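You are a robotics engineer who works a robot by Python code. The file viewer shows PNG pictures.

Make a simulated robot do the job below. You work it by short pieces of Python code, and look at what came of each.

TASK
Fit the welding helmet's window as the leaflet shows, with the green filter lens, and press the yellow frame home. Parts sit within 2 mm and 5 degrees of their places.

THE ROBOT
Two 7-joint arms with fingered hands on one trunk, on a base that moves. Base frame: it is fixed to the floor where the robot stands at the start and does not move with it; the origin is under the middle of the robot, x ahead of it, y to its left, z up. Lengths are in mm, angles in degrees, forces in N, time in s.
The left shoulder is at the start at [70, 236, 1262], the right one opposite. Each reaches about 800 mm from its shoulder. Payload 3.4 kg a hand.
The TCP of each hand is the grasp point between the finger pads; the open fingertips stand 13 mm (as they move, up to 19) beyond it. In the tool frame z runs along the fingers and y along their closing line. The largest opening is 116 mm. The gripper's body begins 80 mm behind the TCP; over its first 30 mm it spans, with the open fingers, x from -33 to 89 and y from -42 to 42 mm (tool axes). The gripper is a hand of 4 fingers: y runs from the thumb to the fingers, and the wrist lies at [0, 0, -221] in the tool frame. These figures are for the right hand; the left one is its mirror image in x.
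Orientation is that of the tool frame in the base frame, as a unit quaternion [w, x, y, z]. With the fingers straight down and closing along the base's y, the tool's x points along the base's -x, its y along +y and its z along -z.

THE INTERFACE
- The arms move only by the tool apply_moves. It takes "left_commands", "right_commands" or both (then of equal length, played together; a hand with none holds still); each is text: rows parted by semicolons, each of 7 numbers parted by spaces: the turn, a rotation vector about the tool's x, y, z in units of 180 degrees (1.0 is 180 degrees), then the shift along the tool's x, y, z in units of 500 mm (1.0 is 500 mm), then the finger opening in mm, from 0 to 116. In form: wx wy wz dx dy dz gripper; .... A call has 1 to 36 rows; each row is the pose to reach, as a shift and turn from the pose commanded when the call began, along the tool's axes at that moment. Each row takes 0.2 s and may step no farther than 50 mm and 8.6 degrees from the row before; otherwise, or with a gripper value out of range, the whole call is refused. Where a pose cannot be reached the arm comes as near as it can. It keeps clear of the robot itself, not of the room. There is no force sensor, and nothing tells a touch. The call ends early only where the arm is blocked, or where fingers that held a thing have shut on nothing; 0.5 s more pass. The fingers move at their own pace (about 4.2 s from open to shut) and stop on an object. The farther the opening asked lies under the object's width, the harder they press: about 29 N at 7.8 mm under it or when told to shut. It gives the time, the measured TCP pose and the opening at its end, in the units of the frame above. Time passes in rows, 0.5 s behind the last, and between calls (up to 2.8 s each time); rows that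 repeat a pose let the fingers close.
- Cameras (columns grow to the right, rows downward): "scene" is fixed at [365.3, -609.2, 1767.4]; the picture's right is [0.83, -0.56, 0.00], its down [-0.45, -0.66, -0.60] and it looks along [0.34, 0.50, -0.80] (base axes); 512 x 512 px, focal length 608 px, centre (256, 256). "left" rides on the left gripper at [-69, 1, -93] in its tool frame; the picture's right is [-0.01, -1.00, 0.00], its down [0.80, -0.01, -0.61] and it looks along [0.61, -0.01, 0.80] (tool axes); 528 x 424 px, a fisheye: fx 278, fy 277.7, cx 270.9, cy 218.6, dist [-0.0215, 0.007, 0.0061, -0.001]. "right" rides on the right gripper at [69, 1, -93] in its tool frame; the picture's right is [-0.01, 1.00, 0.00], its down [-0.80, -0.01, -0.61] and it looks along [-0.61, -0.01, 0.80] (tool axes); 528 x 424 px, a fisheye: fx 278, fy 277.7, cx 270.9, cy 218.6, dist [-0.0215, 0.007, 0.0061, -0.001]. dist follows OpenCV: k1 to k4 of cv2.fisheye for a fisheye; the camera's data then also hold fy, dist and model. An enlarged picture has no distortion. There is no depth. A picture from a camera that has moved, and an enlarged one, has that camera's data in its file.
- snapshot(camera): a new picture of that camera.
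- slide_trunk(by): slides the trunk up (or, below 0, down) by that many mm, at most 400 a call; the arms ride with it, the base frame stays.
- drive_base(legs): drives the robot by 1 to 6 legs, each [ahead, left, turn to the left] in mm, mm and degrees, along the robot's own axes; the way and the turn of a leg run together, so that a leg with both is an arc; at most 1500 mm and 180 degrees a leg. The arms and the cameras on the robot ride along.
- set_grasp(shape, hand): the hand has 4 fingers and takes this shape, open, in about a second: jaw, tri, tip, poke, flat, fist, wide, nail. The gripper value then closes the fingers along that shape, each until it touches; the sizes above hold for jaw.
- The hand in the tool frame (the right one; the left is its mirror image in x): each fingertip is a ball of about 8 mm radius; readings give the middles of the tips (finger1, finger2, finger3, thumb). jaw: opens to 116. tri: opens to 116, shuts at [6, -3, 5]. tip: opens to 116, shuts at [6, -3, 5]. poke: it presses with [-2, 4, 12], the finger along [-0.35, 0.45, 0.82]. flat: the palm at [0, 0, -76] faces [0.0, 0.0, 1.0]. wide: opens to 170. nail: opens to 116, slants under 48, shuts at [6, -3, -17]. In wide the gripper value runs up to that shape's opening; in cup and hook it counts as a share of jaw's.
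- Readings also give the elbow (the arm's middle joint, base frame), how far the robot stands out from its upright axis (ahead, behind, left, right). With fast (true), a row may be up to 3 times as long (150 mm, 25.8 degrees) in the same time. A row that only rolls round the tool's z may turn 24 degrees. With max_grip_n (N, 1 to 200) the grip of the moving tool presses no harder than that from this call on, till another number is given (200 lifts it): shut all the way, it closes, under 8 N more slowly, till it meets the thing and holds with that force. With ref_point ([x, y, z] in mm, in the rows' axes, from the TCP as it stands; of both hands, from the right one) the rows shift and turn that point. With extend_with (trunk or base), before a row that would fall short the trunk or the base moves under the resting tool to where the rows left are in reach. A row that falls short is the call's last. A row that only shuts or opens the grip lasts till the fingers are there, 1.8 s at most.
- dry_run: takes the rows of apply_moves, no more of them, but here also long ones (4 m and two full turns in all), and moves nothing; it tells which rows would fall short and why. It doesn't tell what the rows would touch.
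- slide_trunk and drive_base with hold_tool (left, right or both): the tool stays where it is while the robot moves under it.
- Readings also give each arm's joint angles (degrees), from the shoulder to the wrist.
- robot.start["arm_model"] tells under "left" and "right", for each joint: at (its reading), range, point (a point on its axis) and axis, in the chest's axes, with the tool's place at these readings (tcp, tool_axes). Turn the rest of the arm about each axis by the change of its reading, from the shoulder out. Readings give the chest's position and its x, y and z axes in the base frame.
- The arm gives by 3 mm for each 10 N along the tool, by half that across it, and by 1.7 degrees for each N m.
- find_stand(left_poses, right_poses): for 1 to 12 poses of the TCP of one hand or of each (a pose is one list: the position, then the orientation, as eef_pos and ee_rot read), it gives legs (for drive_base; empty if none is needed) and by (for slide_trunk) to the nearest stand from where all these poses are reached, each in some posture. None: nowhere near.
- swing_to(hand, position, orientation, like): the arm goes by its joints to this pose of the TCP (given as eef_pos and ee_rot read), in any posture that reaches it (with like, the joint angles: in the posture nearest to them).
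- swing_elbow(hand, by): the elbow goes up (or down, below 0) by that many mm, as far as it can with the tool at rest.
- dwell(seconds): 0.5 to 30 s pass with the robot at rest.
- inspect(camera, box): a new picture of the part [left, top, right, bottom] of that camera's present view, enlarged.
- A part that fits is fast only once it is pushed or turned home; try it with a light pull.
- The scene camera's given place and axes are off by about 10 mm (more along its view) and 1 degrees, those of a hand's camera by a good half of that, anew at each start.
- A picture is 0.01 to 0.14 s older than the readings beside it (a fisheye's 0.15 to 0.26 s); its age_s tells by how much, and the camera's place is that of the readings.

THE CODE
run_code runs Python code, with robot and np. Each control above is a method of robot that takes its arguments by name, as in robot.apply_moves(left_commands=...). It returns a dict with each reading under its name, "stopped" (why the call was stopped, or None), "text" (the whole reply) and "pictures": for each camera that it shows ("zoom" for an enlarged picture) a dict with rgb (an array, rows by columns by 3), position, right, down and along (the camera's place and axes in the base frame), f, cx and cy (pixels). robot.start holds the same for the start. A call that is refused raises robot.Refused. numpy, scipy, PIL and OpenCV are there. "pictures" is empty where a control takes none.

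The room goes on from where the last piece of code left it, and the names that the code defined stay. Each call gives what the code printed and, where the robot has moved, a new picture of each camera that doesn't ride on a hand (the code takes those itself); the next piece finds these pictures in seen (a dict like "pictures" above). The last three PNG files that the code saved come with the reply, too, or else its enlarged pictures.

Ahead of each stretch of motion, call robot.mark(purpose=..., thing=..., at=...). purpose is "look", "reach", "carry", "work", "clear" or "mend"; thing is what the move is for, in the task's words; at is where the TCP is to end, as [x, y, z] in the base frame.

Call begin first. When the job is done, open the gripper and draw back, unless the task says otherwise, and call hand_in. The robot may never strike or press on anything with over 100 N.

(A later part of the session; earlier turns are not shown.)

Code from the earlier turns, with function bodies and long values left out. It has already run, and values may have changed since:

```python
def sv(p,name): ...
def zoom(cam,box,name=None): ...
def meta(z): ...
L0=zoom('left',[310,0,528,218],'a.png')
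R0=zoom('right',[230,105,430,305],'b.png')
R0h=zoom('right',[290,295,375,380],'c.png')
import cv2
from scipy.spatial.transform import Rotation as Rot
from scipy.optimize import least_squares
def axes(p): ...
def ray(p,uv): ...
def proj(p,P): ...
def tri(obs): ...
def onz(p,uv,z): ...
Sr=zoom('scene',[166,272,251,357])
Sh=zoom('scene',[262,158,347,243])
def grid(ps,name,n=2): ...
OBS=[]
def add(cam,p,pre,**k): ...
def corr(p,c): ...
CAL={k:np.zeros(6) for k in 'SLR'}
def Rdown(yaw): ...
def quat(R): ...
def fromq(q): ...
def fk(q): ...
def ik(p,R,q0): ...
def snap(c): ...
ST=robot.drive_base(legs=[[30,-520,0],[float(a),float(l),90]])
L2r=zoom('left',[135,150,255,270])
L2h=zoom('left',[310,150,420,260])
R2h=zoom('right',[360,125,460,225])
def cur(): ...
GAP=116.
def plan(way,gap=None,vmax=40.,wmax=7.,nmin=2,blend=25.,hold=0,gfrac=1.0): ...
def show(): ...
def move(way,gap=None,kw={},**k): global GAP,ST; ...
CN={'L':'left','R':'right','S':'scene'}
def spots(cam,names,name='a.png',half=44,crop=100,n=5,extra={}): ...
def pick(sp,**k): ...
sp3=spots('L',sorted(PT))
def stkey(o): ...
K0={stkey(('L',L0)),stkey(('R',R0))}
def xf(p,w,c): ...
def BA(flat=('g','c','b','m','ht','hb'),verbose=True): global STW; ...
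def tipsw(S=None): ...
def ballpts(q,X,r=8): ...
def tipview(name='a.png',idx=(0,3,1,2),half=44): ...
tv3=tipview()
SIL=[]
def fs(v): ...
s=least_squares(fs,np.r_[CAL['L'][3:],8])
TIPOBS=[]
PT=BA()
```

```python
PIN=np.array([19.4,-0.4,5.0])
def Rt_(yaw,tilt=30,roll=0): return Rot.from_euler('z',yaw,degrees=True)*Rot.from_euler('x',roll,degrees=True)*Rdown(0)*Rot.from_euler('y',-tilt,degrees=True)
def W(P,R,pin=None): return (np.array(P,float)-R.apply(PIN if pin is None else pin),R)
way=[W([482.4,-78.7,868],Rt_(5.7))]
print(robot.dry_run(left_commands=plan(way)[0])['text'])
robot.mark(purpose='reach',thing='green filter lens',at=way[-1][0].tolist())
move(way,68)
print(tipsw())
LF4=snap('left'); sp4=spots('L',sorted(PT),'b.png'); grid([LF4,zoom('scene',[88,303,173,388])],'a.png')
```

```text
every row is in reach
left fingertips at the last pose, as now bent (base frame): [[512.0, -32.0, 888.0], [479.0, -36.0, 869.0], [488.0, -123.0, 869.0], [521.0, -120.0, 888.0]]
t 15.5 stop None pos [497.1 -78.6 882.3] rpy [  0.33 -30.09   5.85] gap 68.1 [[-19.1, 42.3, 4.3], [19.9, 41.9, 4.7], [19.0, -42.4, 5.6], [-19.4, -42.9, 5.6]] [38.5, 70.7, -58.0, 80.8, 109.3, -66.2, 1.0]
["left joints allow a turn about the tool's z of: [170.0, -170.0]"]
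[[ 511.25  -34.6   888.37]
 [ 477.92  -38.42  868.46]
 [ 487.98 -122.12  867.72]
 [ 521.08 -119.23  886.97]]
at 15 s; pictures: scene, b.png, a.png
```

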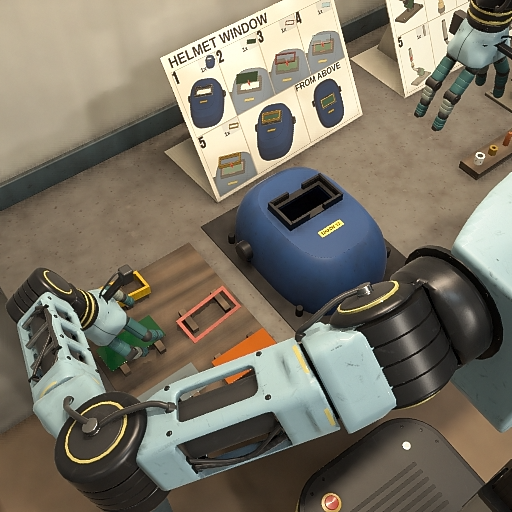

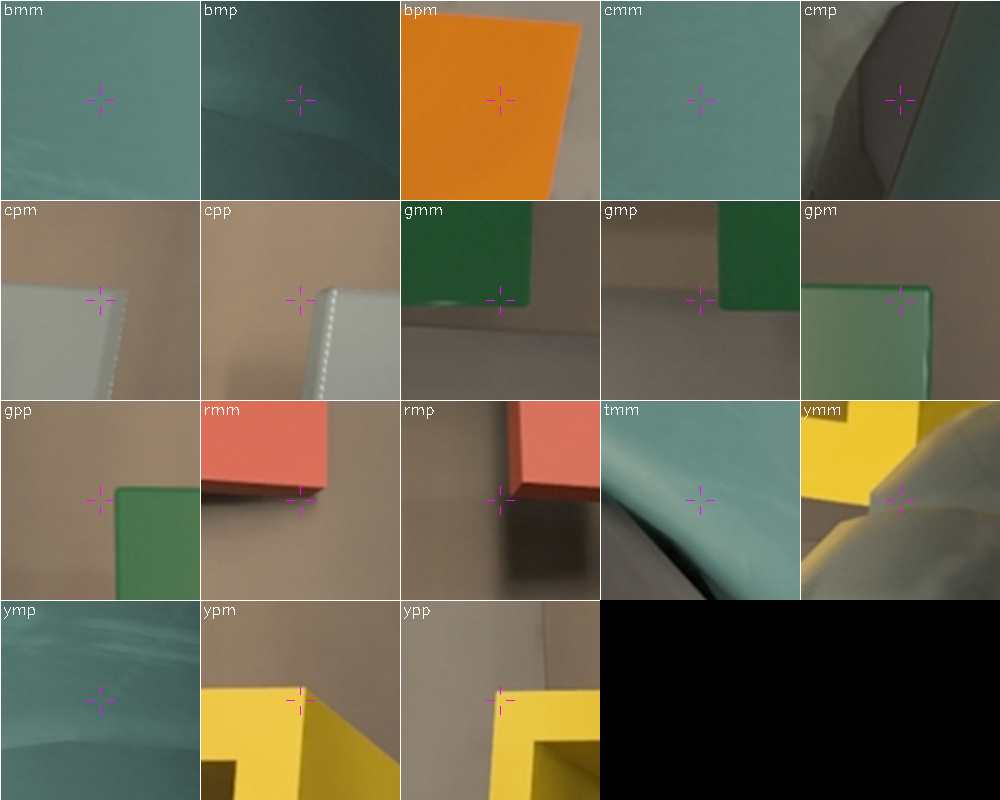

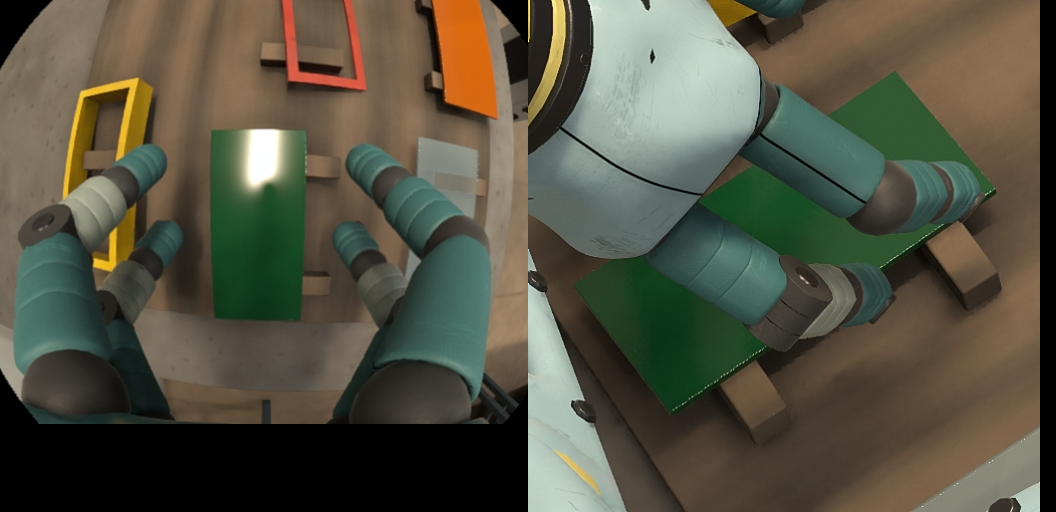

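```python
pick(sp4,cpm=(128,290),cpp=(332,288),gmm=(529,306),gmp=(719,309),gpm=(932,287),gpp=(114,488),rmm=(327,486),rmp=(522,482),ypm=(306,687),ypp=(496,691))
TIPOBS=[(a,b,c,9.) for a,b,c,d in TIPOBS]
PT=BA()
print({k:PT[k] for k in PT if k[0] in 'gr'})
```

```text
rms 0.6030722636225279 max 2.254015992383252 {'S': array([-0.37, -0.  , -0.09, 10.75, -0.06,  9.61]), 'L': array([0.25, 0.31, 0.01, 5.99, 2.07, 9.27]), 'R': array([ 0.42,  0.21, -0.42,  6.2 ,  6.27,  8.05])} sdL [0.1  0.1  0.13 0.38 0.39 0.66] base [-0.32  1.38  0.03]
S [ 365. -609. 1767.] [-0.01  0.    0.    0.03 -0.   -0.02]
R [ 291. -201. 1238.] [ 0.05 -0.01  0.14  0.01  0.29  0.04]
L [ 630.  122. 1174.] [-0.03 -0.07 -0.04 -0.01 -0.28  0.01]
L [ 740.  103. 1173.] [-0.13  0.05 -0.05 -0.17 -0.19  0.19]
R [1064. -234. 1239.] [-0.03 -0.06 -0.12  0.26  0.04 -0.05]
L [ 536.  -75. 1016.] [-0.01 -0.04  0.17 -0.02 -0.36  0.54]
L [510. -78. 997.] [ 0.03  0.03 -0.06 -0.11  0.51 -0.7 ]
g [482.38 -79.34 840.48] [108.12  50.94] yaw,slopes [ 5.79 -0.05 -0.02] sd [0.6  0.53 0.82]
r [ 623.73 -102.69  834.25] [108.46  51.18] yaw,slopes [ 9.36 -0.11 15.11] sd [0.52 0.56 0.87]
c [ 495.71 -196.5   839.36] [107.8   50.79] yaw,slopes [ 3.03 -0.03 -0.05] sd [0.77 0.7  0.85]
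y [506.44  20.75 851.44] [108.34  51.3 ] yaw,slopes [  1.65  -5.92 -10.2 ] sd [0.5  0.48 0.85]
ht [861.34 -59.11 950.64] [122.19  64.44] yaw,slopes [ 2.92 -0.02  0.01] sd [0.59 0.81 0.76]
b [553.53 -95.3  824.36] [265.75 300.83] yaw,slopes [3.05 0.01 0.  ] sd [0.84 0.77 0.89]
{'gmm': array([ 431.18, -110.11,  840.59]), 'gmp': array([426.  , -59.48, 840.47]), 'gpm': array([538.74, -99.25, 840.39]), 'gpp': array([533.58, -48.53, 840.47]), 'rmm': array([ 574.22, -135.89,  827.58]), 'rmp': array([566.21, -87.13, 841.11]), 'rpm': array([ 681.14, -118.27,  827.56]), 'rpp': array([673.33, -69.49, 840.72])}
at 15 s; pictures: none, as the robot has not moved
```

```python
way=[W([482.4,-79.6,839.3],Rt_(5.8))]
robot.mark(purpose='reach',thing='green filter lens',at=way[-1][0].tolist())
move(way,60,vmax=12); print(tipsw())
def grip(g,n=1,**kw):
    global ST,GAP
    ST=robot.apply_moves(left_commands=';'.join(['0 0 0 0 0 0 %.1f'%g]*n),**kw); GAP=g; show()
T=tipsw()
if abs(T[1:3,2].mean()-839.3)<1.2:
    grip(44,max_grip_n=15); print(tipsw())
LF5=snap('left'); grid([LF5,zoom('scene',[88,303,173,388]),zoom('left',[130,95,390,355])],'a.png')
```

```text
t 16.7 stop None pos [497.1 -76.5 854.1] rpy [  0.32 -30.2    5.85] gap 59.6 [[-18.8, 38.1, 4.7], [18.9, 38.9, 5.0], [19.4, -36.9, 5.2], [-18.8, -38.0, 4.3]] [36.8, 67.2, -58.5, 76.2, 108.8, -64.7, -2.0]
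["left joints allow a turn about the tool's z of: [170.0, -170.0]"]
[[ 511.62  -36.69  859.68]
 [ 479.27  -39.2   840.46]
 [ 486.89 -114.61  839.67]
 [ 519.39 -112.39  859.66]]
t 17.9 stop None pos [497.1 -76.5 854.2] rpy [  0.33 -30.09   5.85] gap 44.0 [[-18.9, 28.7, 4.9], [19.2, 32.2, 5.1], [18.6, -32.2, 5.0], [-18.8, -29.6, 4.9]] [36.8, 67.2, -58.5, 76.2, 108.7, -64.6, -1.9]
["left joints allow a turn about the tool's z of: [170.0, -170.0]"]
[[ 512.8   -46.01  859.58]
 [ 479.74  -45.88  840.32]
 [ 486.96 -109.88  840.39]
 [ 518.82 -104.    859.24]]
at 18 s; pictures: scene, a.png
```

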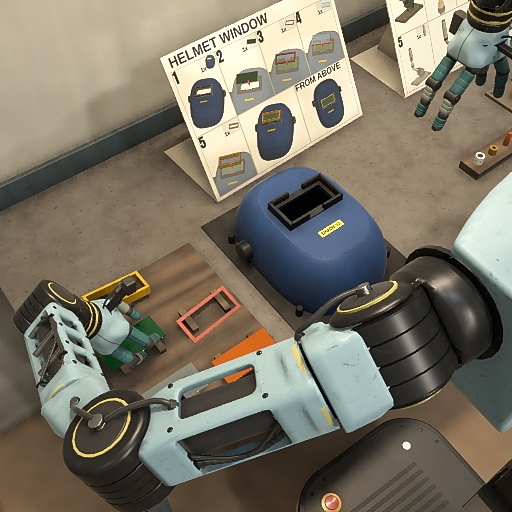

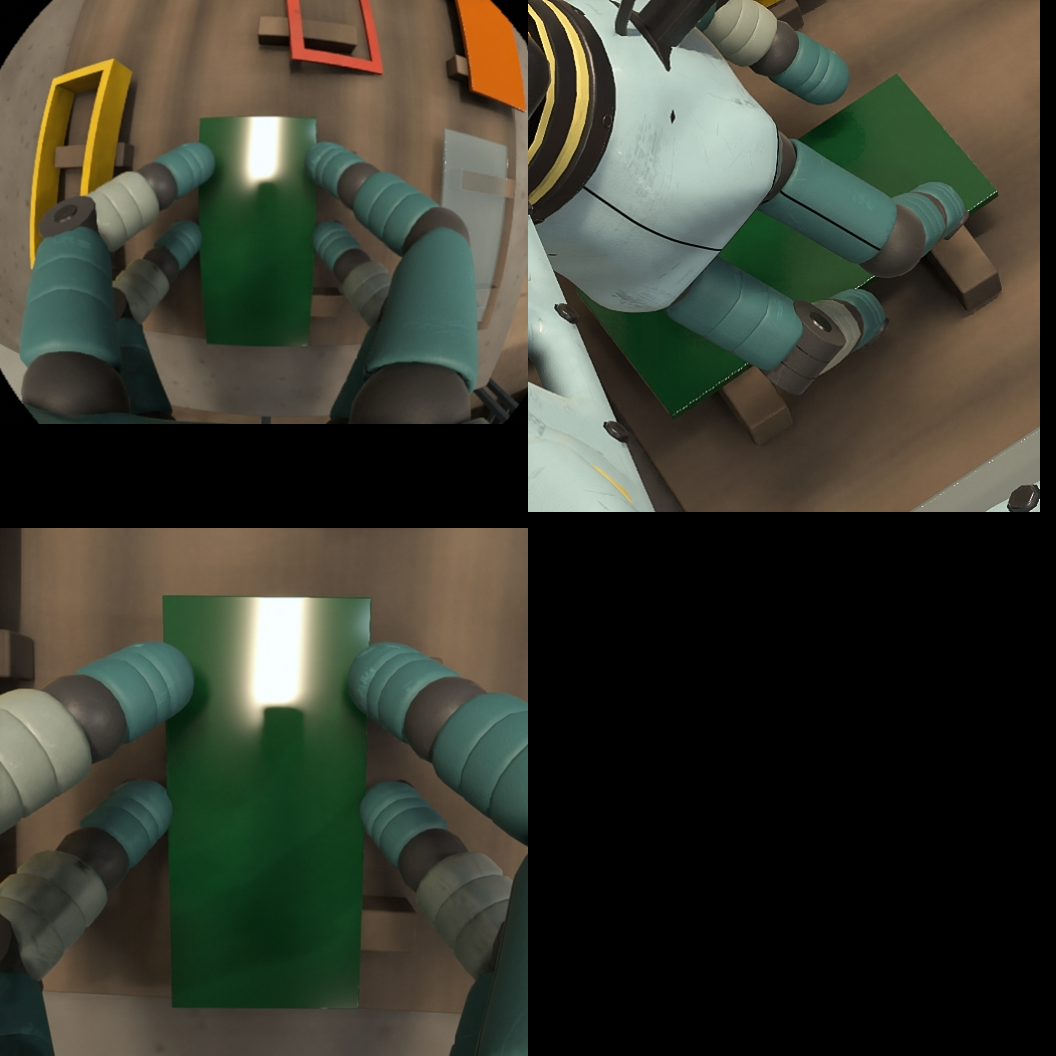

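```python
p,R=cur(); robot.mark(purpose='carry',thing='green filter lens',at=(p+[0,0,18]).tolist())
Z5=zoom('left',[130,95,390,355])
move([(p+[0,0,18],R)],vmax=8)
Z6=zoom('left',[130,95,390,355]); grid([Z6,zoom('scene',[88,298,173,383])],'a.png')
```

```text
t 19.4 stop None pos [496.3 -78.7 871.5] rpy [  0.33 -30.09   5.85] gap 43.9 [[-19.5, 29.7, 5.1], [19.2, 32.2, 5.1], [18.6, -32.2, 5.0], [-18.8, -29.6, 4.9]] [37.6, 69.2, -57.7, 78.9, 108.9, -65.9, -0.1]
["left joints allow a turn about the tool's z of: [170.0, -170.0]"]
at 19 s; pictures: scene, a.png
```

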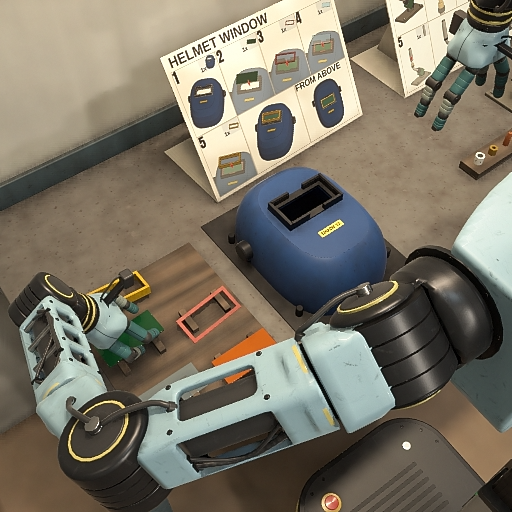

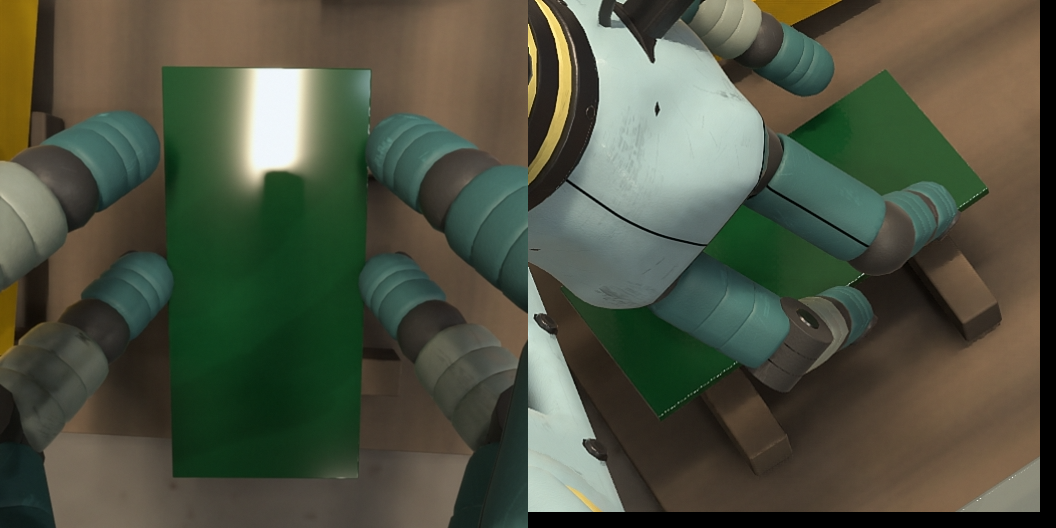

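```python
way=[W([660,-70,990],Rt_(4.2)),W([830,-61,990],Rt_(2.9)),W([861.3,-59.1,972],Rt_(2.9))]
d=robot.dry_run(left_commands=plan(way,vmax=36,blend=70)[0])['text']; print(d)
if d.startswith('every'):
    robot.mark(purpose='carry',thing='green filter lens',at=way[-1][0].tolist())
    move(way,vmax=36,blend=70); print(tipsw())
    Z7=zoom('left',[130,95,390,355]); S7=zoom('scene',[262,150,347,235]); R7=zoom('right',[360,125,460,225]); grid([Z7,S7,R7,snap('left')],'a.png')
```

```text
every row is in reach
left fingertips at the last pose, as now bent (base frame): [[894.0, -27.0, 991.0], [861.0, -26.0, 972.0], [864.0, -90.0, 973.0], [897.0, -87.0, 992.0]]
t 23.6 stop None pos [877.1 -58.8 988.9] rpy [ -0.24 -30.01   2.67] gap 43.1 [[-19.5, 29.7, 5.1], [19.4, 31.0, 5.2], [18.8, -30.9, 5.7], [-18.8, -29.6, 4.9]] [60.5, 30.0, -68.4, 97.6, 79.4, -71.7, 61.7]
["left joints allow a turn about the tool's z of: [230.0, -110.0]"]
[[895.19 -28.24 994.13]
 [861.54 -28.52 974.58]
 [865.06 -90.32 974.67]
 [897.13 -87.52 994.17]]
at 24 s; pictures: scene, a.png
```

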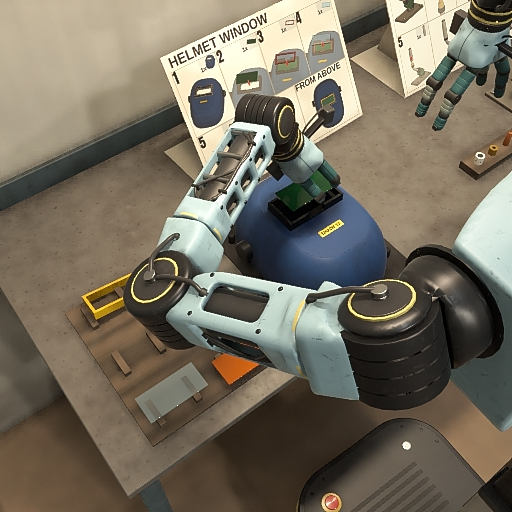

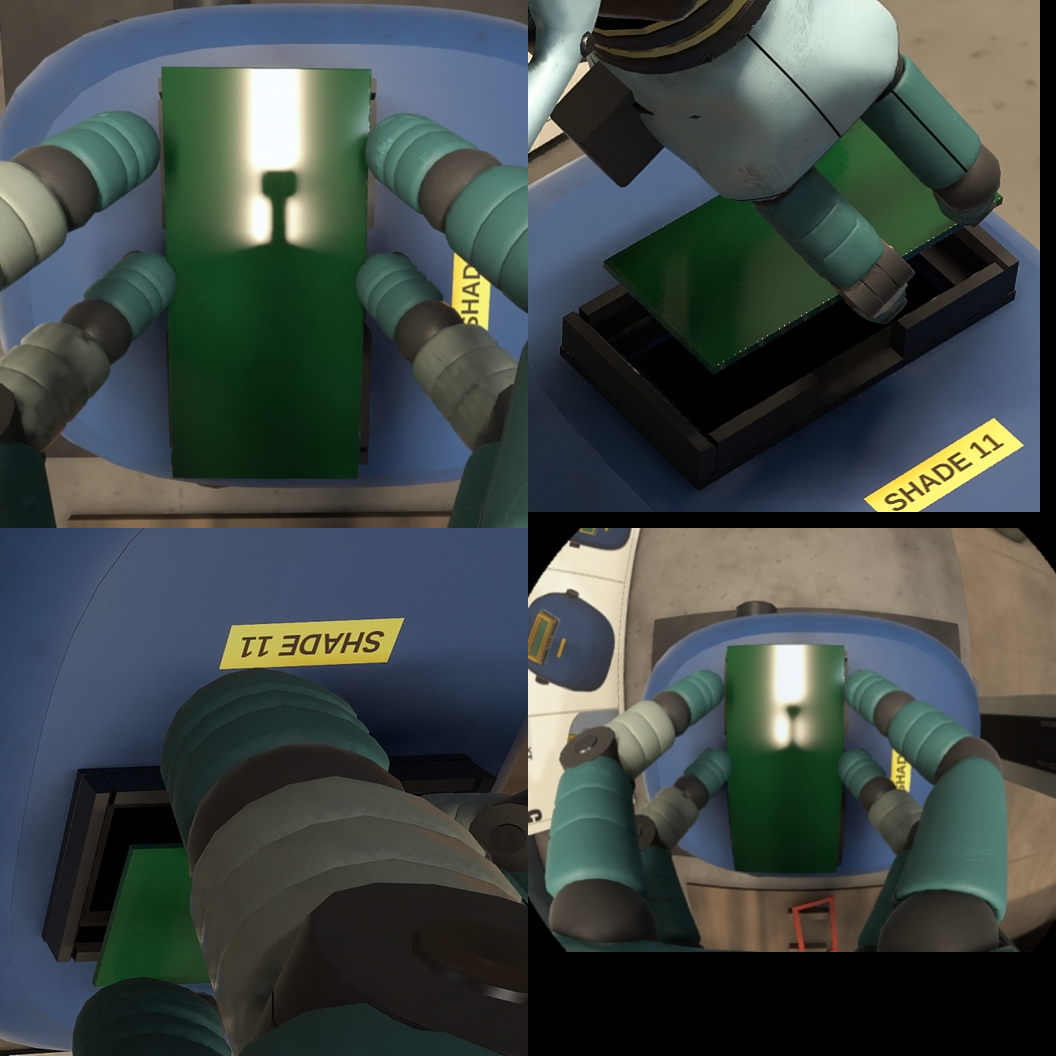

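```python
CS={'mm':(-1,-1),'pm':(1,-1),'pp':(1,1),'mp':(-1,1)}
def corners(v,L=108.,Wd=50.9): 
    R=Rot.from_euler('xyz',v[3:6],degrees=True); return {k:v[:3]+R.apply([a*L/2,b*Wd/2,0]) for k,(a,b) in CS.items()}
v7=np.array([862,-59.3,976,0,0,2.7]); ex={'P'+k:x for k,x in corners(v7).items()}
sp7=spots('L',['htmm','htpm','htpp','htmp']+list(ex),'a.png',n=4,extra=ex)
```

```text
at 24 s; pictures: a.png
```

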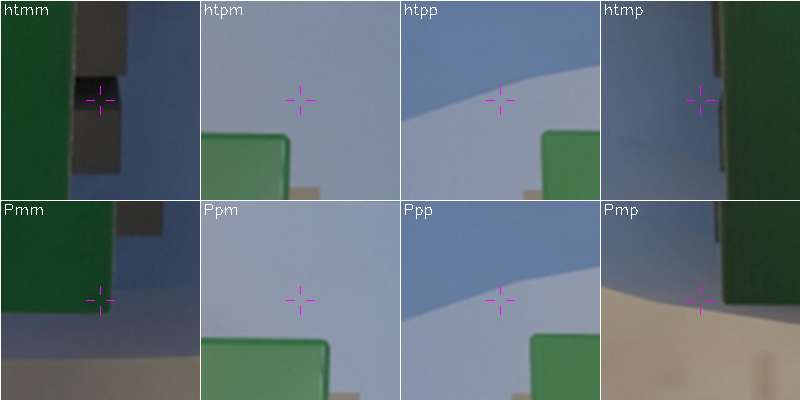

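```python
pick(sp7,htmm=(121,174),htpm=(320,187),htpp=(523,190),htmp=(721,172),Pmm=(110,314),Ppm=(329,340),Ppp=(530,334),Pmp=(723,304))
add('S',S7,'P',mp=(76,261),mm=(183,367),pm=(475,197)); add('R',R7,'P',pm=(129,322),pp=(97,459))
import inspect as _i
def BA(flat=('g','c','b','m','ht','hb'),verbose=True,groups=('g','r','c','y','ht','b')):
    names=sorted({o[2] for o in OBS}); names=[n for n in names if sum(o[2]==n for o in OBS)>1]
    X0=np.array([PT[n] if n in PT else tri([(corr(o[1],CAL[o[0]]),o[3]) for o in OBS if o[2]==n])[0] for n in names])
    ix={n:i for i,n in enumerate(names)}; ob=[o for o in OBS if o[2] in ix]
    sts={}
    for o in ob: sts.setdefault(stkey(o),[]).append(o)
    ks=list(sts); n0=21+6*len(ks)
    dat=[(k,l[0][1],np.array([ix[o[2]] for o in l]),np.array([(o[3]-[o[1]['cx'],o[1]['cy']])/o[1]['f'] for o in l]),np.array([o[1]['f'] for o in l])) for k,l in sts.items()]
    def f(v):
        C={k:v[6*i:6*i+6] for i,k in enumerate('SLR')}; X=v[n0:].reshape(-1,3); r=[]; b=v[18:21]
        for j,(k,p,ii,nuv,ff) in enumerate(dat):
            q=corr(p,C[k[0]]); w=v[21+6*j:27+6*j]; q=xf(q,w,q['position'])
            if k in K0: q=xf(q,np.array([0,0,b[2],b[0],b[1],0]),np.array([600.,-100,0]))
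            c=(X[ii]-q['position'])@axes(q).T
            r+=[((c[:,:2]/c[:,2:]-nuv)*ff[:,None]/1.2).ravel(),w[:3]/.2,w[3:]/.9]
        for k,s in (('S',(.7,8)),('L',(.5,6)),('R',(.5,6))): r+= [C[k][:3]/s[0],C[k][3:]/s[1]]
        r.append(b/[6,6,.5])
        for p,Xw,uv,sd in TIPOBS: r.append((proj(corr(p,C['L']),Xw)[0]-uv)/sd)
        for g in flat:
            z=np.array([X[ix[n],2] for n in names if n[:-2]==g]); r.append((z-z.mean())/0.15)
        return np.concatenate(r)
    s=least_squares(f,np.concatenate([CAL[k] for k in 'SLR']+[np.zeros(n0-18),X0.ravel()]),x_scale='jac')
    for i,k in enumerate('SLR'): CAL[k]=s.x[6*i:6*i+6]
    X=s.x[n0:].reshape(-1,3); sd=np.sqrt(np.diag(np.linalg.inv(s.jac.T@s.jac)))
    print('rms',np.sqrt(np.mean(s.fun**2)),'max',np.abs(s.fun).max(),CAL,'sdL',sd[6:12],'base',s.x[18:21])
    global STW; STW={k:s.x[21+6*j:27+6*j] for j,k in enumerate(ks)}
    if verbose:
        for k in ks: print(k[0],np.array(k[1:]),STW[k])
    P_=dict(zip(names,X))
    for g in groups:
        P=[P_[g+k] for k in ('mm','pm','pp','mp')]
        u=(P[1]-P[0]+P[2]-P[3])/2; v=(P[3]-P[0]+P[2]-P[1])/2
        print(g,np.mean(P,0),np.array([np.linalg.norm(u),np.linalg.norm(v)]),'yaw,slopes',np.degrees([np.arctan2(u[1],u[0]),np.arcsin(u[2]/np.linalg.norm(u)),np.arcsin(v[2]/np.linalg.norm(v))]),'sd',sd[n0+3*ix[g+'mm']:][:3])
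    return P_
add('R',R7,'ht',pm=(96,265),pp=(56,434))
PT=BA(groups=('g','r','c','y','ht','b','P'))
print(PT['hbmm'],PT['hbmp'])
# ledge height and notch
Sq=corr(Sh,CAL['S']); Lq=corr(L2h,CAL['L']); Lq=xf(Lq,STW[stkey(('L',L2h))],Lq['position'])
zt=PT['htmm'][2]
print('notch top',onz(Sq,(290,333),zt),onz(Sq,(378,281),zt), 'ledge',tri([(Sq,(96,304)),(Lq,(104,203))]),tri([(Sq,(338,160)),(corr(R0h,CAL['R']),(258,281))]))
a_=onz(Sq,(378,281),zt); print([ (h,proj(Sq,a_-[0,0,h])[0]) for h in (12,14,16)])
```

```text
rms 0.6061486311048264 max 2.31340346010622 {'S': array([-0.34,  0.01,  0.05,  9.7 ,  0.38, 12.51]), 'L': array([0.32, 0.31, 0.18, 5.71, 1.86, 9.25]), 'R': array([ 0.4 ,  0.02, -0.28,  9.42,  5.78,  7.93])} sdL [0.13 0.13 0.14 0.43 0.43 0.74] base [-0.26  0.41  0.09]
S [ 365. -609. 1767.] [-0.02  0.02 -0.    0.15  0.01 -0.13]
R [ 291. -201. 1238.] [ 0.03  0.01  0.13  0.52  0.41 -0.14]
L [ 630.  122. 1174.] [ 0.1  -0.07 -0.14 -0.53 -0.4  -0.1 ]
L [ 740.  103. 1173.] [-0.25  0.11 -0.06 -0.8  -0.98  0.04]
R [1064. -234. 1239.] [-0.05 -0.06 -0.09  0.21 -0.3   0.08]
L [ 536.  -75. 1016.] [ 0.09 -0.06  0.18 -0.73 -0.3   0.92]
L [510. -78. 997.] [-0.    0.08 -0.05 -0.52  0.77 -0.5 ]
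L [ 888.  -58. 1102.] [-0.11 -0.2  -0.09  1.7   0.8  -0.18]
g [482.31 -78.88 841.26] [107.7   50.75] yaw,slopes [ 5.65 -0.04 -0.02] sd [0.87 0.78 1.07]
r [ 623.04 -102.57  835.15] [108.03  51.01] yaw,slopes [ 9.17 -0.07 15.09] sd [0.69 0.69 1.12]
c [ 495.3  -195.67  840.14] [107.39  50.62] yaw,slopes [ 2.86 -0.02 -0.05] sd [0.94 0.91 1.1 ]
y [506.51  20.77 852.18] [107.94  51.12] yaw,slopes [  1.47  -5.9  -10.24] sd [0.8  0.75 1.07]
ht [859.67 -59.73 951.17] [121.52  64.21] yaw,slopes [ 2.75 -0.03 -0.02] sd [0.68 0.72 0.94]
b [553.14 -95.03 825.29] [264.74 299.83] yaw,slopes [2.89 0.02 0.  ] sd [1.01 0.98 1.13]
P [862.94 -59.54 974.97] [108.03  50.74] yaw,slopes [2.09 1.19 0.48] sd [0.7  0.72 0.96]
[800.77 -95.15 934.55] [797.18 -30.32 934.57]
notch top [844.68 -92.08 951.2 ] [878.07 -90.73 951.2 ] ledge (array([811.04, -42.4 , 938.12]), [0.7, 0.7]) (array([904.02, -40.67, 940.69]), [1.7, 1.7])
[(12, array([374.32, 307.99])), (14, array([373.71, 312.44])), (16, array([373.11, 316.87]))]
at 24 s; pictures: none, as the robot has not moved
```

```python
def rel(d,dyaw=0,pin=None,droll=0,dpitch=0):
    p,R=cur(); pin=PIN if pin is None else pin; P=p+R.apply(pin)
    return W(P+np.array(d,float),Rot.from_euler('xyz',[droll,dpitch,dyaw],degrees=True)*R,pin)
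w=rel([-3.2,-0.2,-19.5],0.6); robot.mark(purpose='carry',thing='green filter lens',at=w[0].tolist())
move([w],vmax=9); print(tipsw())
Z8=zoom('left',[125,90,395,360]); S8=zoom('scene',[262,158,347,243]); R8=zoom('right',[360,125,460,225]); 
def gam(z,g=.7): return (255*(z['rgb']/255.)**g).astype(np.uint8)
grid([gam(Z8),gam(S8),gam(R8)],'a.png')
```

```text
t 24.8 stop None pos [872.3 -58.  966.6] rpy [ -0.38 -30.01   3.19] gap 43.1 [[-19.5, 29.7, 5.1], [19.4, 31.0, 5.2], [18.8, -30.9, 5.7], [-18.8, -29.6, 4.9]] [58.4, 30.4, -69.2, 96.8, 78.1, -69.7, 60.6]
["left joints allow a turn about the tool's z of: [230.0, -110.0]"]
[[890.16 -27.29 971.77]
 [856.51 -27.87 952.22]
 [860.51 -89.64 952.44]
 [892.55 -86.55 971.93]]
at 25 s; pictures: scene, a.png
```

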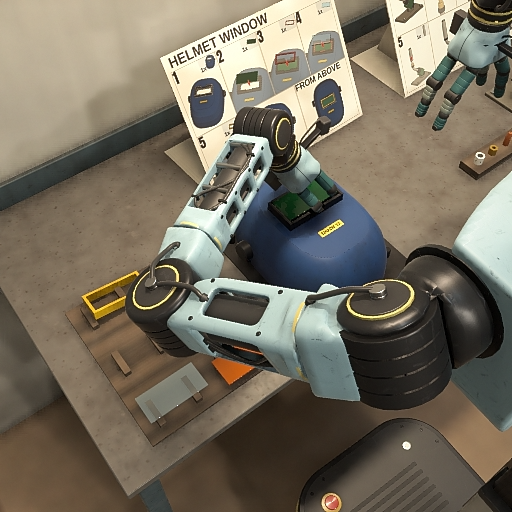

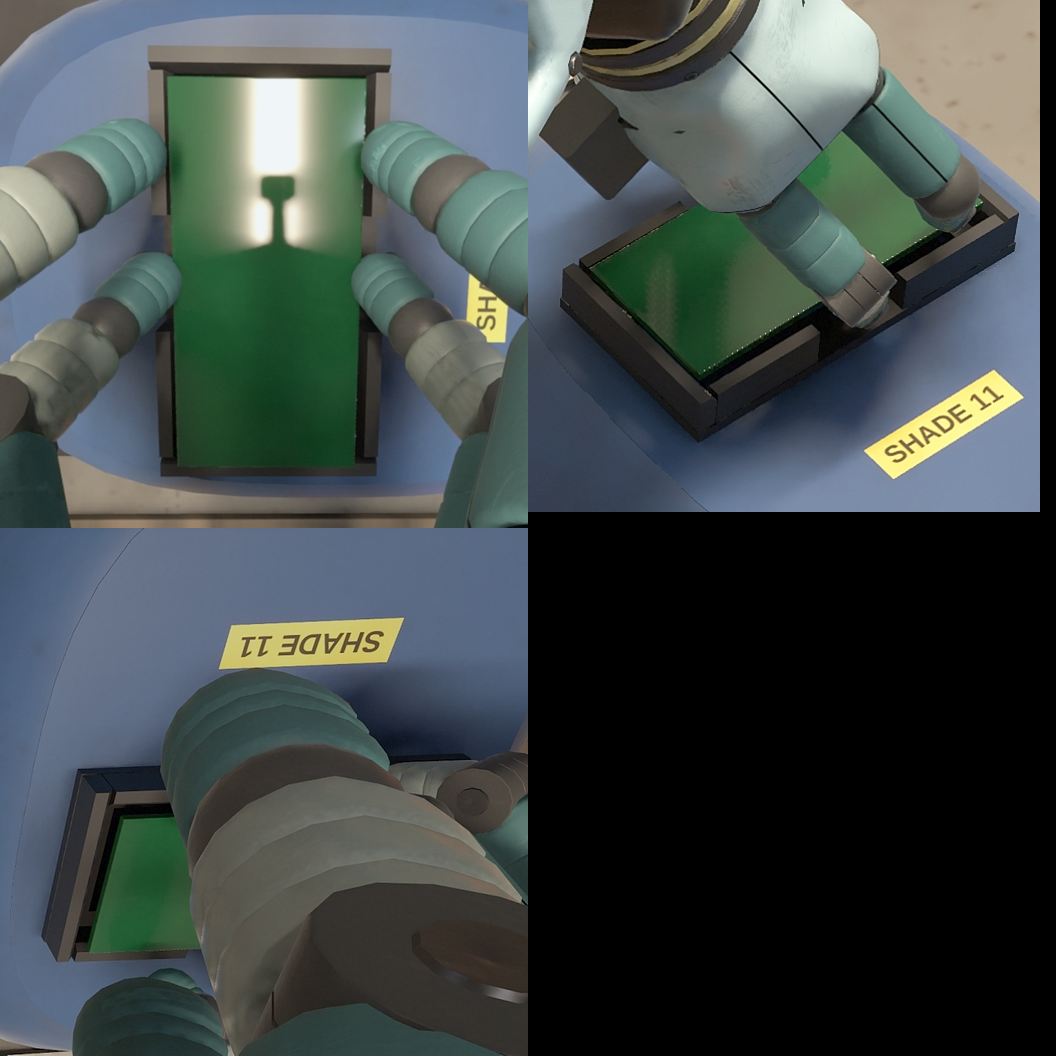

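```python
def cam(c,p):
    q=corr(p,CAL[c]); k=stkey((c,p))
    return xf(q,STW[k],q['position']) if k in STW else q
def anchor(c,p,pre='ht',**k):
    q=corr(p,CAL[c]); X=np.array([PT[pre+n] for n in k]); uv=np.array(list(k.values()),float)
    s=least_squares(lambda w:np.r_[(proj(xf(q,w,q['position']),X)-uv).ravel()/.7,w[:3]/.2,w[3:]/1.2],np.zeros(6))
    print('anchor',s.x,'res',np.abs(s.fun[:-6]).max()*.7); return xf(q,s.x,q['position'])
Rfix=cam('R',R2h)
def fitpart(views,v0,L=107.7,Wd=50.75,pri=None):
    def f(v):
        C=corners(v,L,Wd); r=[(proj(q,[C[n] for n in k])-np.array(list(k.values()))).ravel() for q,k in views]
        return np.concatenate(r+[(v[3:5]-v0[3:5])/(pri or 20)])
    v0=np.array(v0,float); s=least_squares(f,v0); print('part',s.x,'res',np.abs(s.fun).max()); return s.x
HC=np.mean([PT['ht'+k] for k in CS],0); HY=2.75; print(HC)
q=anchor('L',Z8,pp=(148,45.5),pm=(391.5,48),mm=(376,476),mp=(161,475))
v=fitpart([(q,dict(pp=(166.5,75),pm=(366,78),mm=(354.5,468),mp=(177,466))),(cam('S',S8),dict(mp=(63,266),mm=(171,372))),(Rfix,dict(pm=(123,291),pp=(92,424)))],[*HC,0,0,HY])
```

```text
[859.67 -59.73 951.17]
anchor [ 0.15  0.01 -0.04 -0.7   0.26  0.59] res 0.6336751124046884
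part [857.88 -59.33 955.17  -0.01  -0.38   2.78] res 2.316945043283681
at 25 s; pictures: none, as the robot has not moved
```

```python
w1=rel([1.7,-0.4,-2.5]); w=rel([1.7,-0.4,-8]); robot.mark(purpose='carry',thing='green filter lens',at=w[0].tolist())
move([w1,w],vmax=4); print(tipsw())
Z9=zoom('left',[125,85,400,360]); S9=zoom('scene',[262,158,347,243]); R9=zoom('right',[360,125,460,225]); 
grid([gam(Z9),gam(S9),gam(R9)],'a.png')
```

```text
t 26.0 stop None pos [873.8 -56.7 959.4] rpy [ -0.38 -30.01   3.19] gap 43.1 [[-19.5, 29.7, 5.1], [19.4, 31.0, 5.2], [18.8, -30.9, 5.7], [-18.8, -29.6, 4.9]] [57.8, 29.9, -69.6, 95.9, 77.5, -69.0, 60.1]
["left joints allow a turn about the tool's z of: [230.0, -110.0]"]
[[891.66 -25.99 964.57]
 [858.01 -26.57 945.02]
 [862.01 -88.34 945.24]
 [894.05 -85.25 964.73]]
at 26 s; pictures: scene, a.png
```

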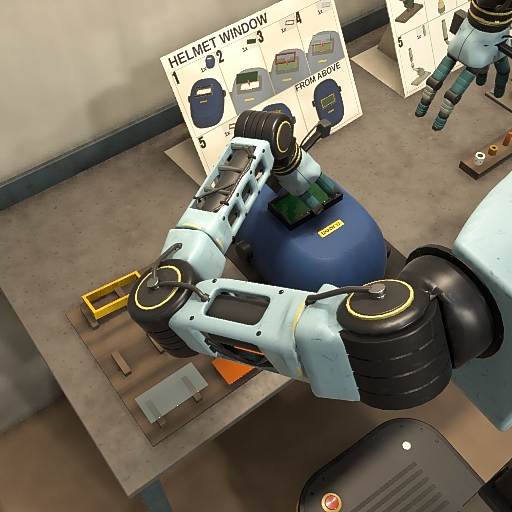

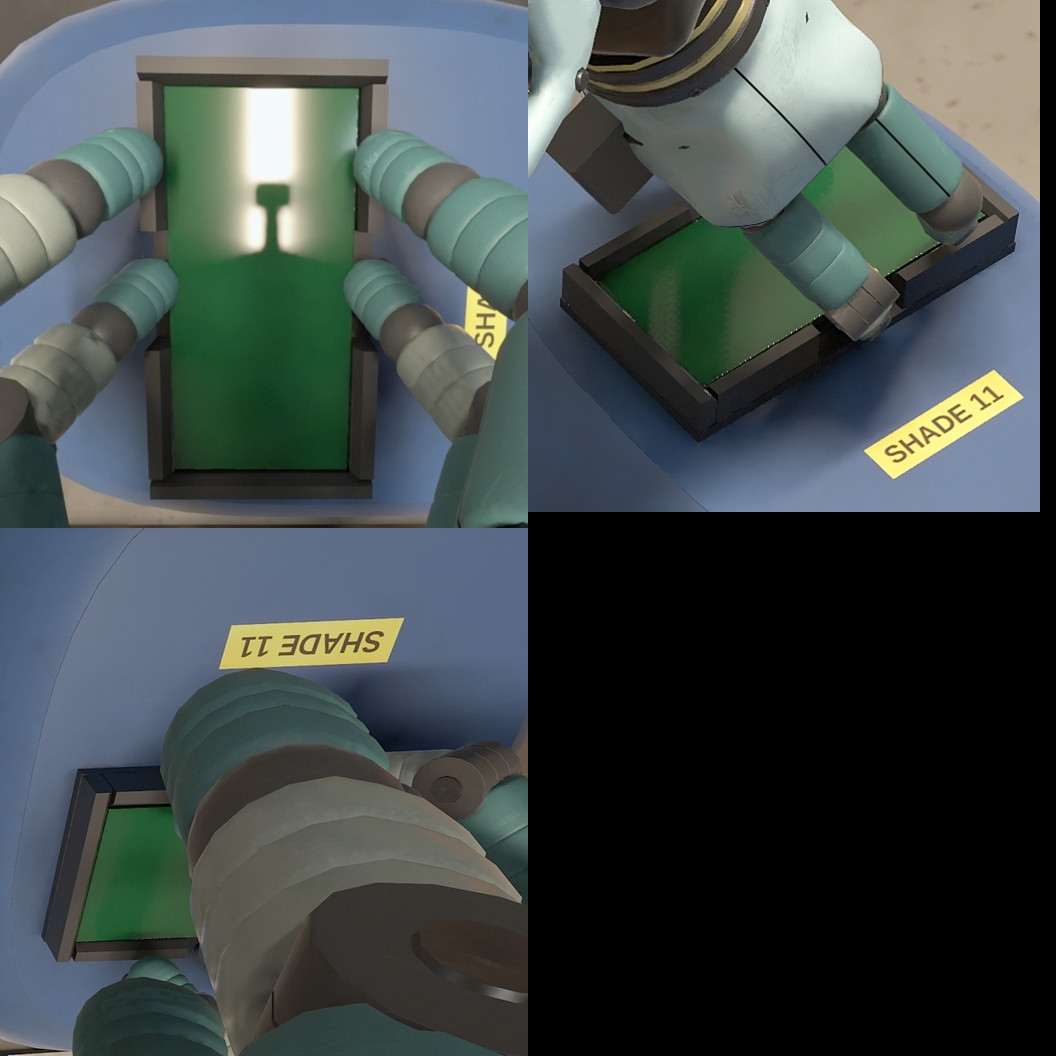

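```python
q=anchor('L',Z9,pp=(135.5,55.5),pm=(388.5,58.5),mm=(372,498.5),mp=(150,497.5))
v=fitpart([(q,dict(pp=(164,85.5),pm=(359,88),mm=(347.5,470),mp=(173.5,468))),(Rfix,dict(pm=(109,280),pp=(78,414)))],[*HC,0,0,HY])
ST9=ST; q9=q
w=rel([0,0,45]); robot.mark(purpose='clear',thing='green filter lens',at=w[0].tolist())
grip(60); move([w],vmax=20)
Z10=zoom('left',[160,120,360,320]); S10=zoom('scene',[262,158,347,243]); R10=zoom('right',[360,125,460,225]); 
grid([gam(Z10),gam(S10),gam(R10)],'a.png')
```

```text
anchor [ 0.12 -0.01 -0.05  0.25 -0.25  1.18] res 0.4707721255292654
part [859.92 -59.47 948.57  -0.03  -0.11   2.68] res 1.0005205818600302
t 27.9 stop None pos [873.7 -56.6 959.5] rpy [ -0.38 -30.01   3.19] gap 58.9 [[-19.0, 37.9, 5.9], [18.7, 37.3, 4.8], [19.6, -36.6, 4.8], [-18.9, -37.6, 4.6]] [57.8, 30.0, -69.6, 95.9, 77.5, -69.0, 60.1]
["left joints allow a turn about the tool's z of: [230.0, -110.0]"]
t 29.2 stop None pos [ 873.   -59.1 1003.5] rpy [ -0.38 -30.01   3.19] gap 59.7 [[-19.0, 37.9, 5.9], [18.9, 37.8, 4.6], [18.6, -38.0, 4.8], [-18.9, -37.6, 4.6]] [61.3, 30.3, -66.9, 99.0, 79.9, -73.7, 63.3]
["left joints allow a turn about the tool's z of: [230.0, -110.0]"]
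at 29 s; pictures: scene, a.png
```

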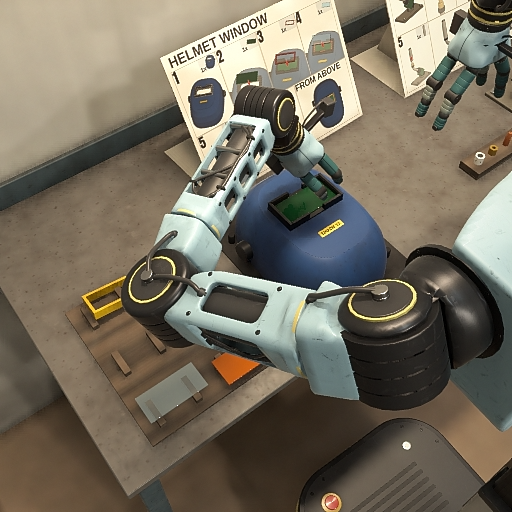

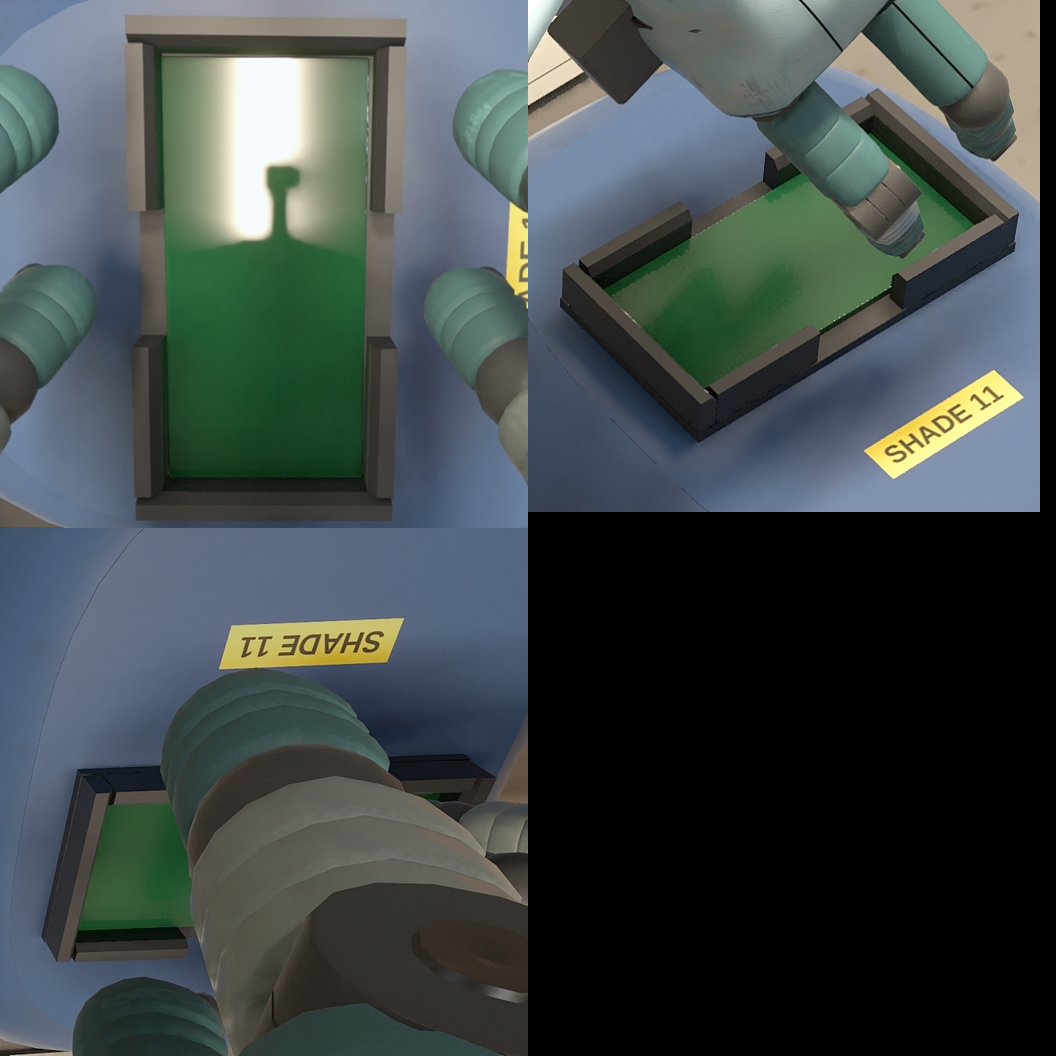

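```python
q10=anchor('L',Z10,pp=(125,16),pm=(407,18.5),mm=(392,520),mp=(136,519.5))
vG=fitpart([(q10,dict(pp=(163,56),pm=(369.5,58),mm=(363,478),mp=(169,477.5)))],[*HC,0,0,HY],pri=1)
Rg_=[PT['r'+k] for k in CS]
vr=least_squares(lambda v:(np.array(list(corners(v).values()))-Rg_).ravel(),[623,-102,835,15,0,9]).x; print(vr)
def onplane(q,uv,v,off=0):
    R=Rot.from_euler('xyz',v[3:],degrees=True); n=R.apply([0,0,1]); o,d=ray(q,uv); X=o+d*((v[:3]+n*off-o)@n)/(d@n); return R.inv().apply(X-v[:3])
for uv in [(90,299),(338,108),(424,203),(177,401)]: print('inner',onplane(cam('S',Sr),uv,vr))
for a_,b_ in [((166,352),(125,209)),((199,332),(157,207)),((74,238),(84,86)),((107,218),(122,83)),((359,226),(313,203)),((390,205),(343,201))]: print('bar',tri([(cam('S',Sr),a_),(cam('L',L2r),b_)]))
grid([gam(zoom('left',[215,330,309,424])),gam(zoom('right',[440,115,528,203])),gam(Sr)],'a.png')
```

```text
anchor [ 0.06 -0.05 -0.09 -0.54  0.47 -3.84] res 0.7439879020115541
part [859.61 -59.67 941.69  -0.15   0.74   2.92] res 0.7444526517400746
[ 623.04 -102.57  835.15   15.09    0.08    9.15]
inner [-47.82  19.55  -0.  ]
inner [47.9  19.57 -0.  ]
inner [ 48.11 -19.31   0.  ]
inner [-48.06 -19.72   0.  ]
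bar (array([ 582.25, -117.71,  838.23]), [0.2, 0.2])
bar (array([ 593.63, -117.08,  837.55]), [0.2, 0.2])
bar (array([579.91, -69.52, 837.61]), [0.0, 0.0])
bar (array([591.94, -68.6 , 836.43]), [0.4, 0.4])
bar (array([ 650.48, -113.69,  838.68]), [0.2, 0.2])
bar (array([ 661.62, -112.72,  838.79]), [0.5, 0.5])
at 29 s; pictures: a.png
```

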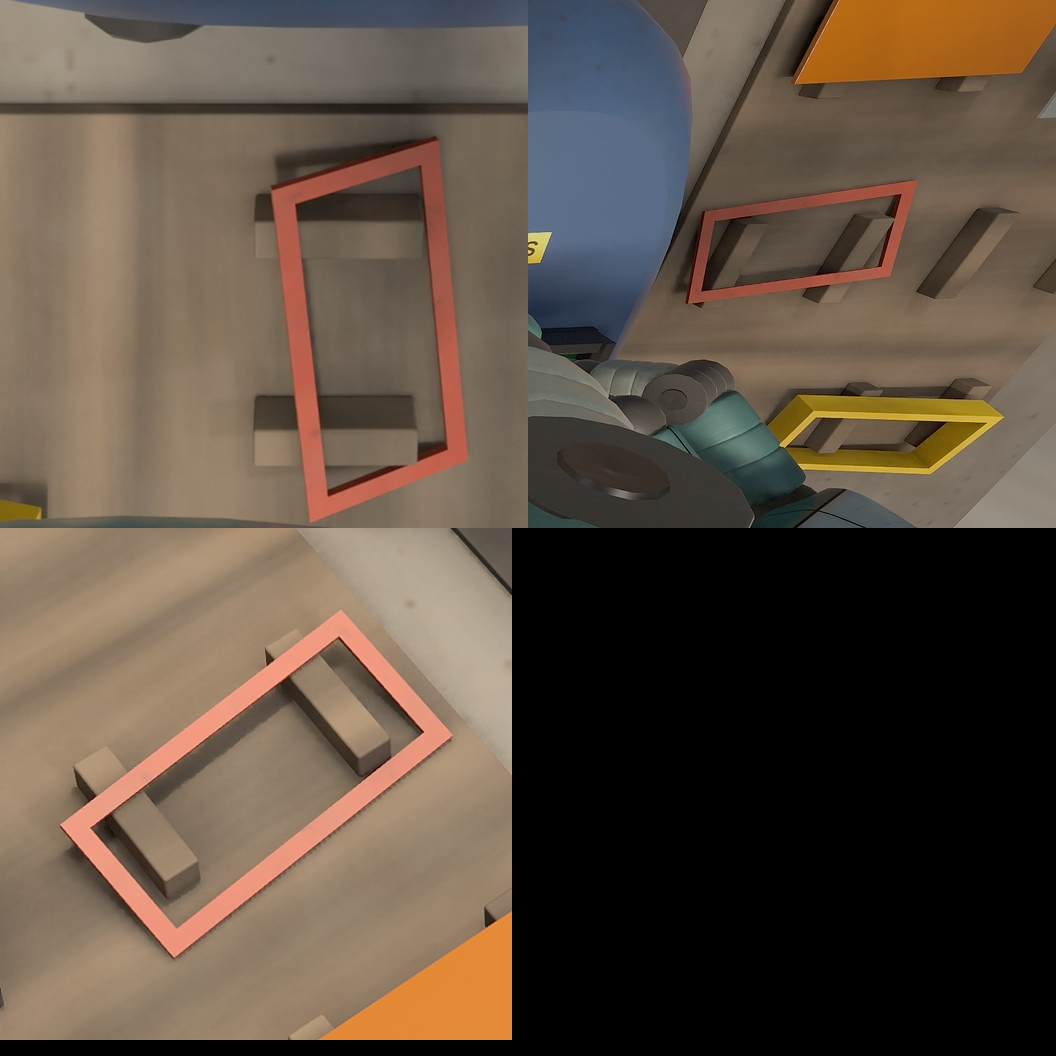

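```python
r=robot.inspect(camera='left',box=[160,120,360,320]); Z11=r['pictures']['zoom']; print(r['text']); print(meta(Z10),meta(Z11))
grid([gam(Z10),gam(Z11)],'a.png')
```

```text
2.36 times; it has an f, cx and cy of its own
{'position': [887.2, -57.9, 1119.7], 'right': [0.0608, -0.9981, 0.0089], 'down': [-0.99, -0.0592, 0.1281], 'along': [-0.1273, -0.0165, -0.9917], 'f': 656.9, 'cx': 295.2, 'cy': 259.6, 'age_s': 0.237} {'position': [887.2, -57.9, 1119.7], 'right': [0.0608, -0.9981, 0.0089], 'down': [-0.99, -0.0592, 0.1281], 'along': [-0.1273, -0.0165, -0.9917], 'f': 656.9, 'cx': 295.2, 'cy': 259.6, 'age_s': 0.237}
at 29 s; pictures: a.png
```

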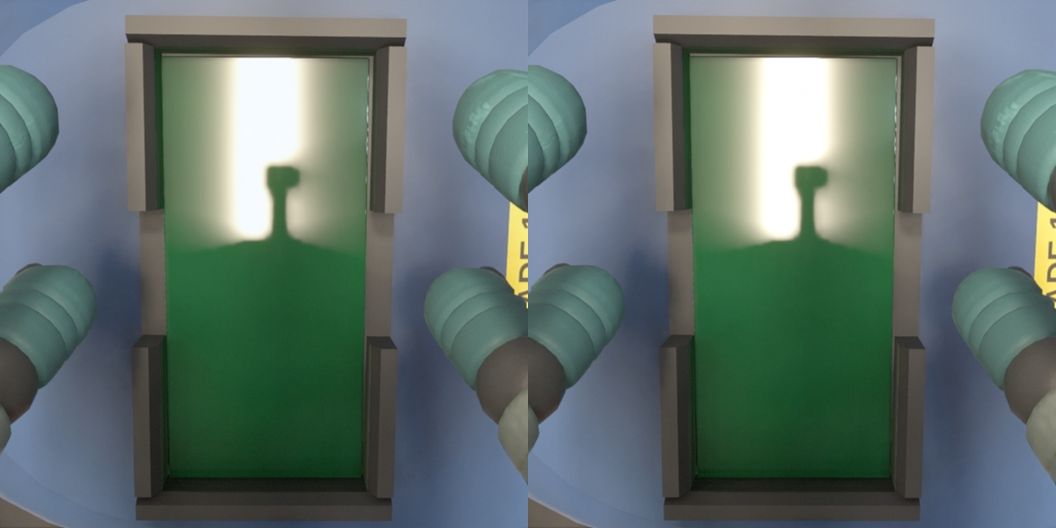

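```python
Rgk=Rot.from_euler('xyz',vr[3:],degrees=True); Pg=vr[:3]+Rgk.apply([0,22.5,-1.2]); print(Pg)
PIN=np.array([19.1,0,5.1])
Rh_=Rt_(vr[5],30,vr[3])
way=[W([700,-70,985],Rt_(6,30,7)),W(Pg+[0,0,22],Rh_)]
d=robot.dry_run(left_commands=plan(way,18,vmax=36,blend=70,hold=1)[0])['text']; print(d)
if d.startswith('every'):
    robot.mark(purpose='reach',thing='red gasket',at=way[-1][0].tolist())
    move(way,18,vmax=36,blend=70,hold=1); print(tipsw())
    Z12=zoom('left',[165,90,425,350]); S12=zoom('scene',[166,272,251,357]); R12=zoom('right',[440,105,528,193]); grid([gam(Z12),gam(S12),gam(R12),snap('left')],'a.png')
    sp12=spots('L',sorted(k for k in PT if k[0] in 'rob'),'b.png')
```

```text
[619.55 -80.81 839.85]
every row is in reach
left fingertips at the last pose, as now bent (base frame): [[649.0, -44.0, 891.0], [616.0, -45.0, 872.0], [627.0, -117.0, 853.0], [661.0, -117.0, 871.0]]
t 32.8 stop None pos [634.7 -82.5 874.7] rpy [ 17.08 -28.71   0.98] gap 18.4 [[-18.9, 17.8, 4.5], [19.1, 16.4, 5.2], [19.0, -16.8, 5.1], [-18.7, -16.8, 4.2]] [35.0, 71.4, -64.7, 109.9, 80.1, -39.2, 34.7]
["left joints allow a turn about the tool's z of: [200.0, -140.0]"]
[[650.52 -63.89 884.59]
 [617.73 -65.58 865.39]
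 [623.   -97.26 856.97]
 [655.65 -96.97 875.83]]
at 33 s; pictures: scene, a.png, b.png
```

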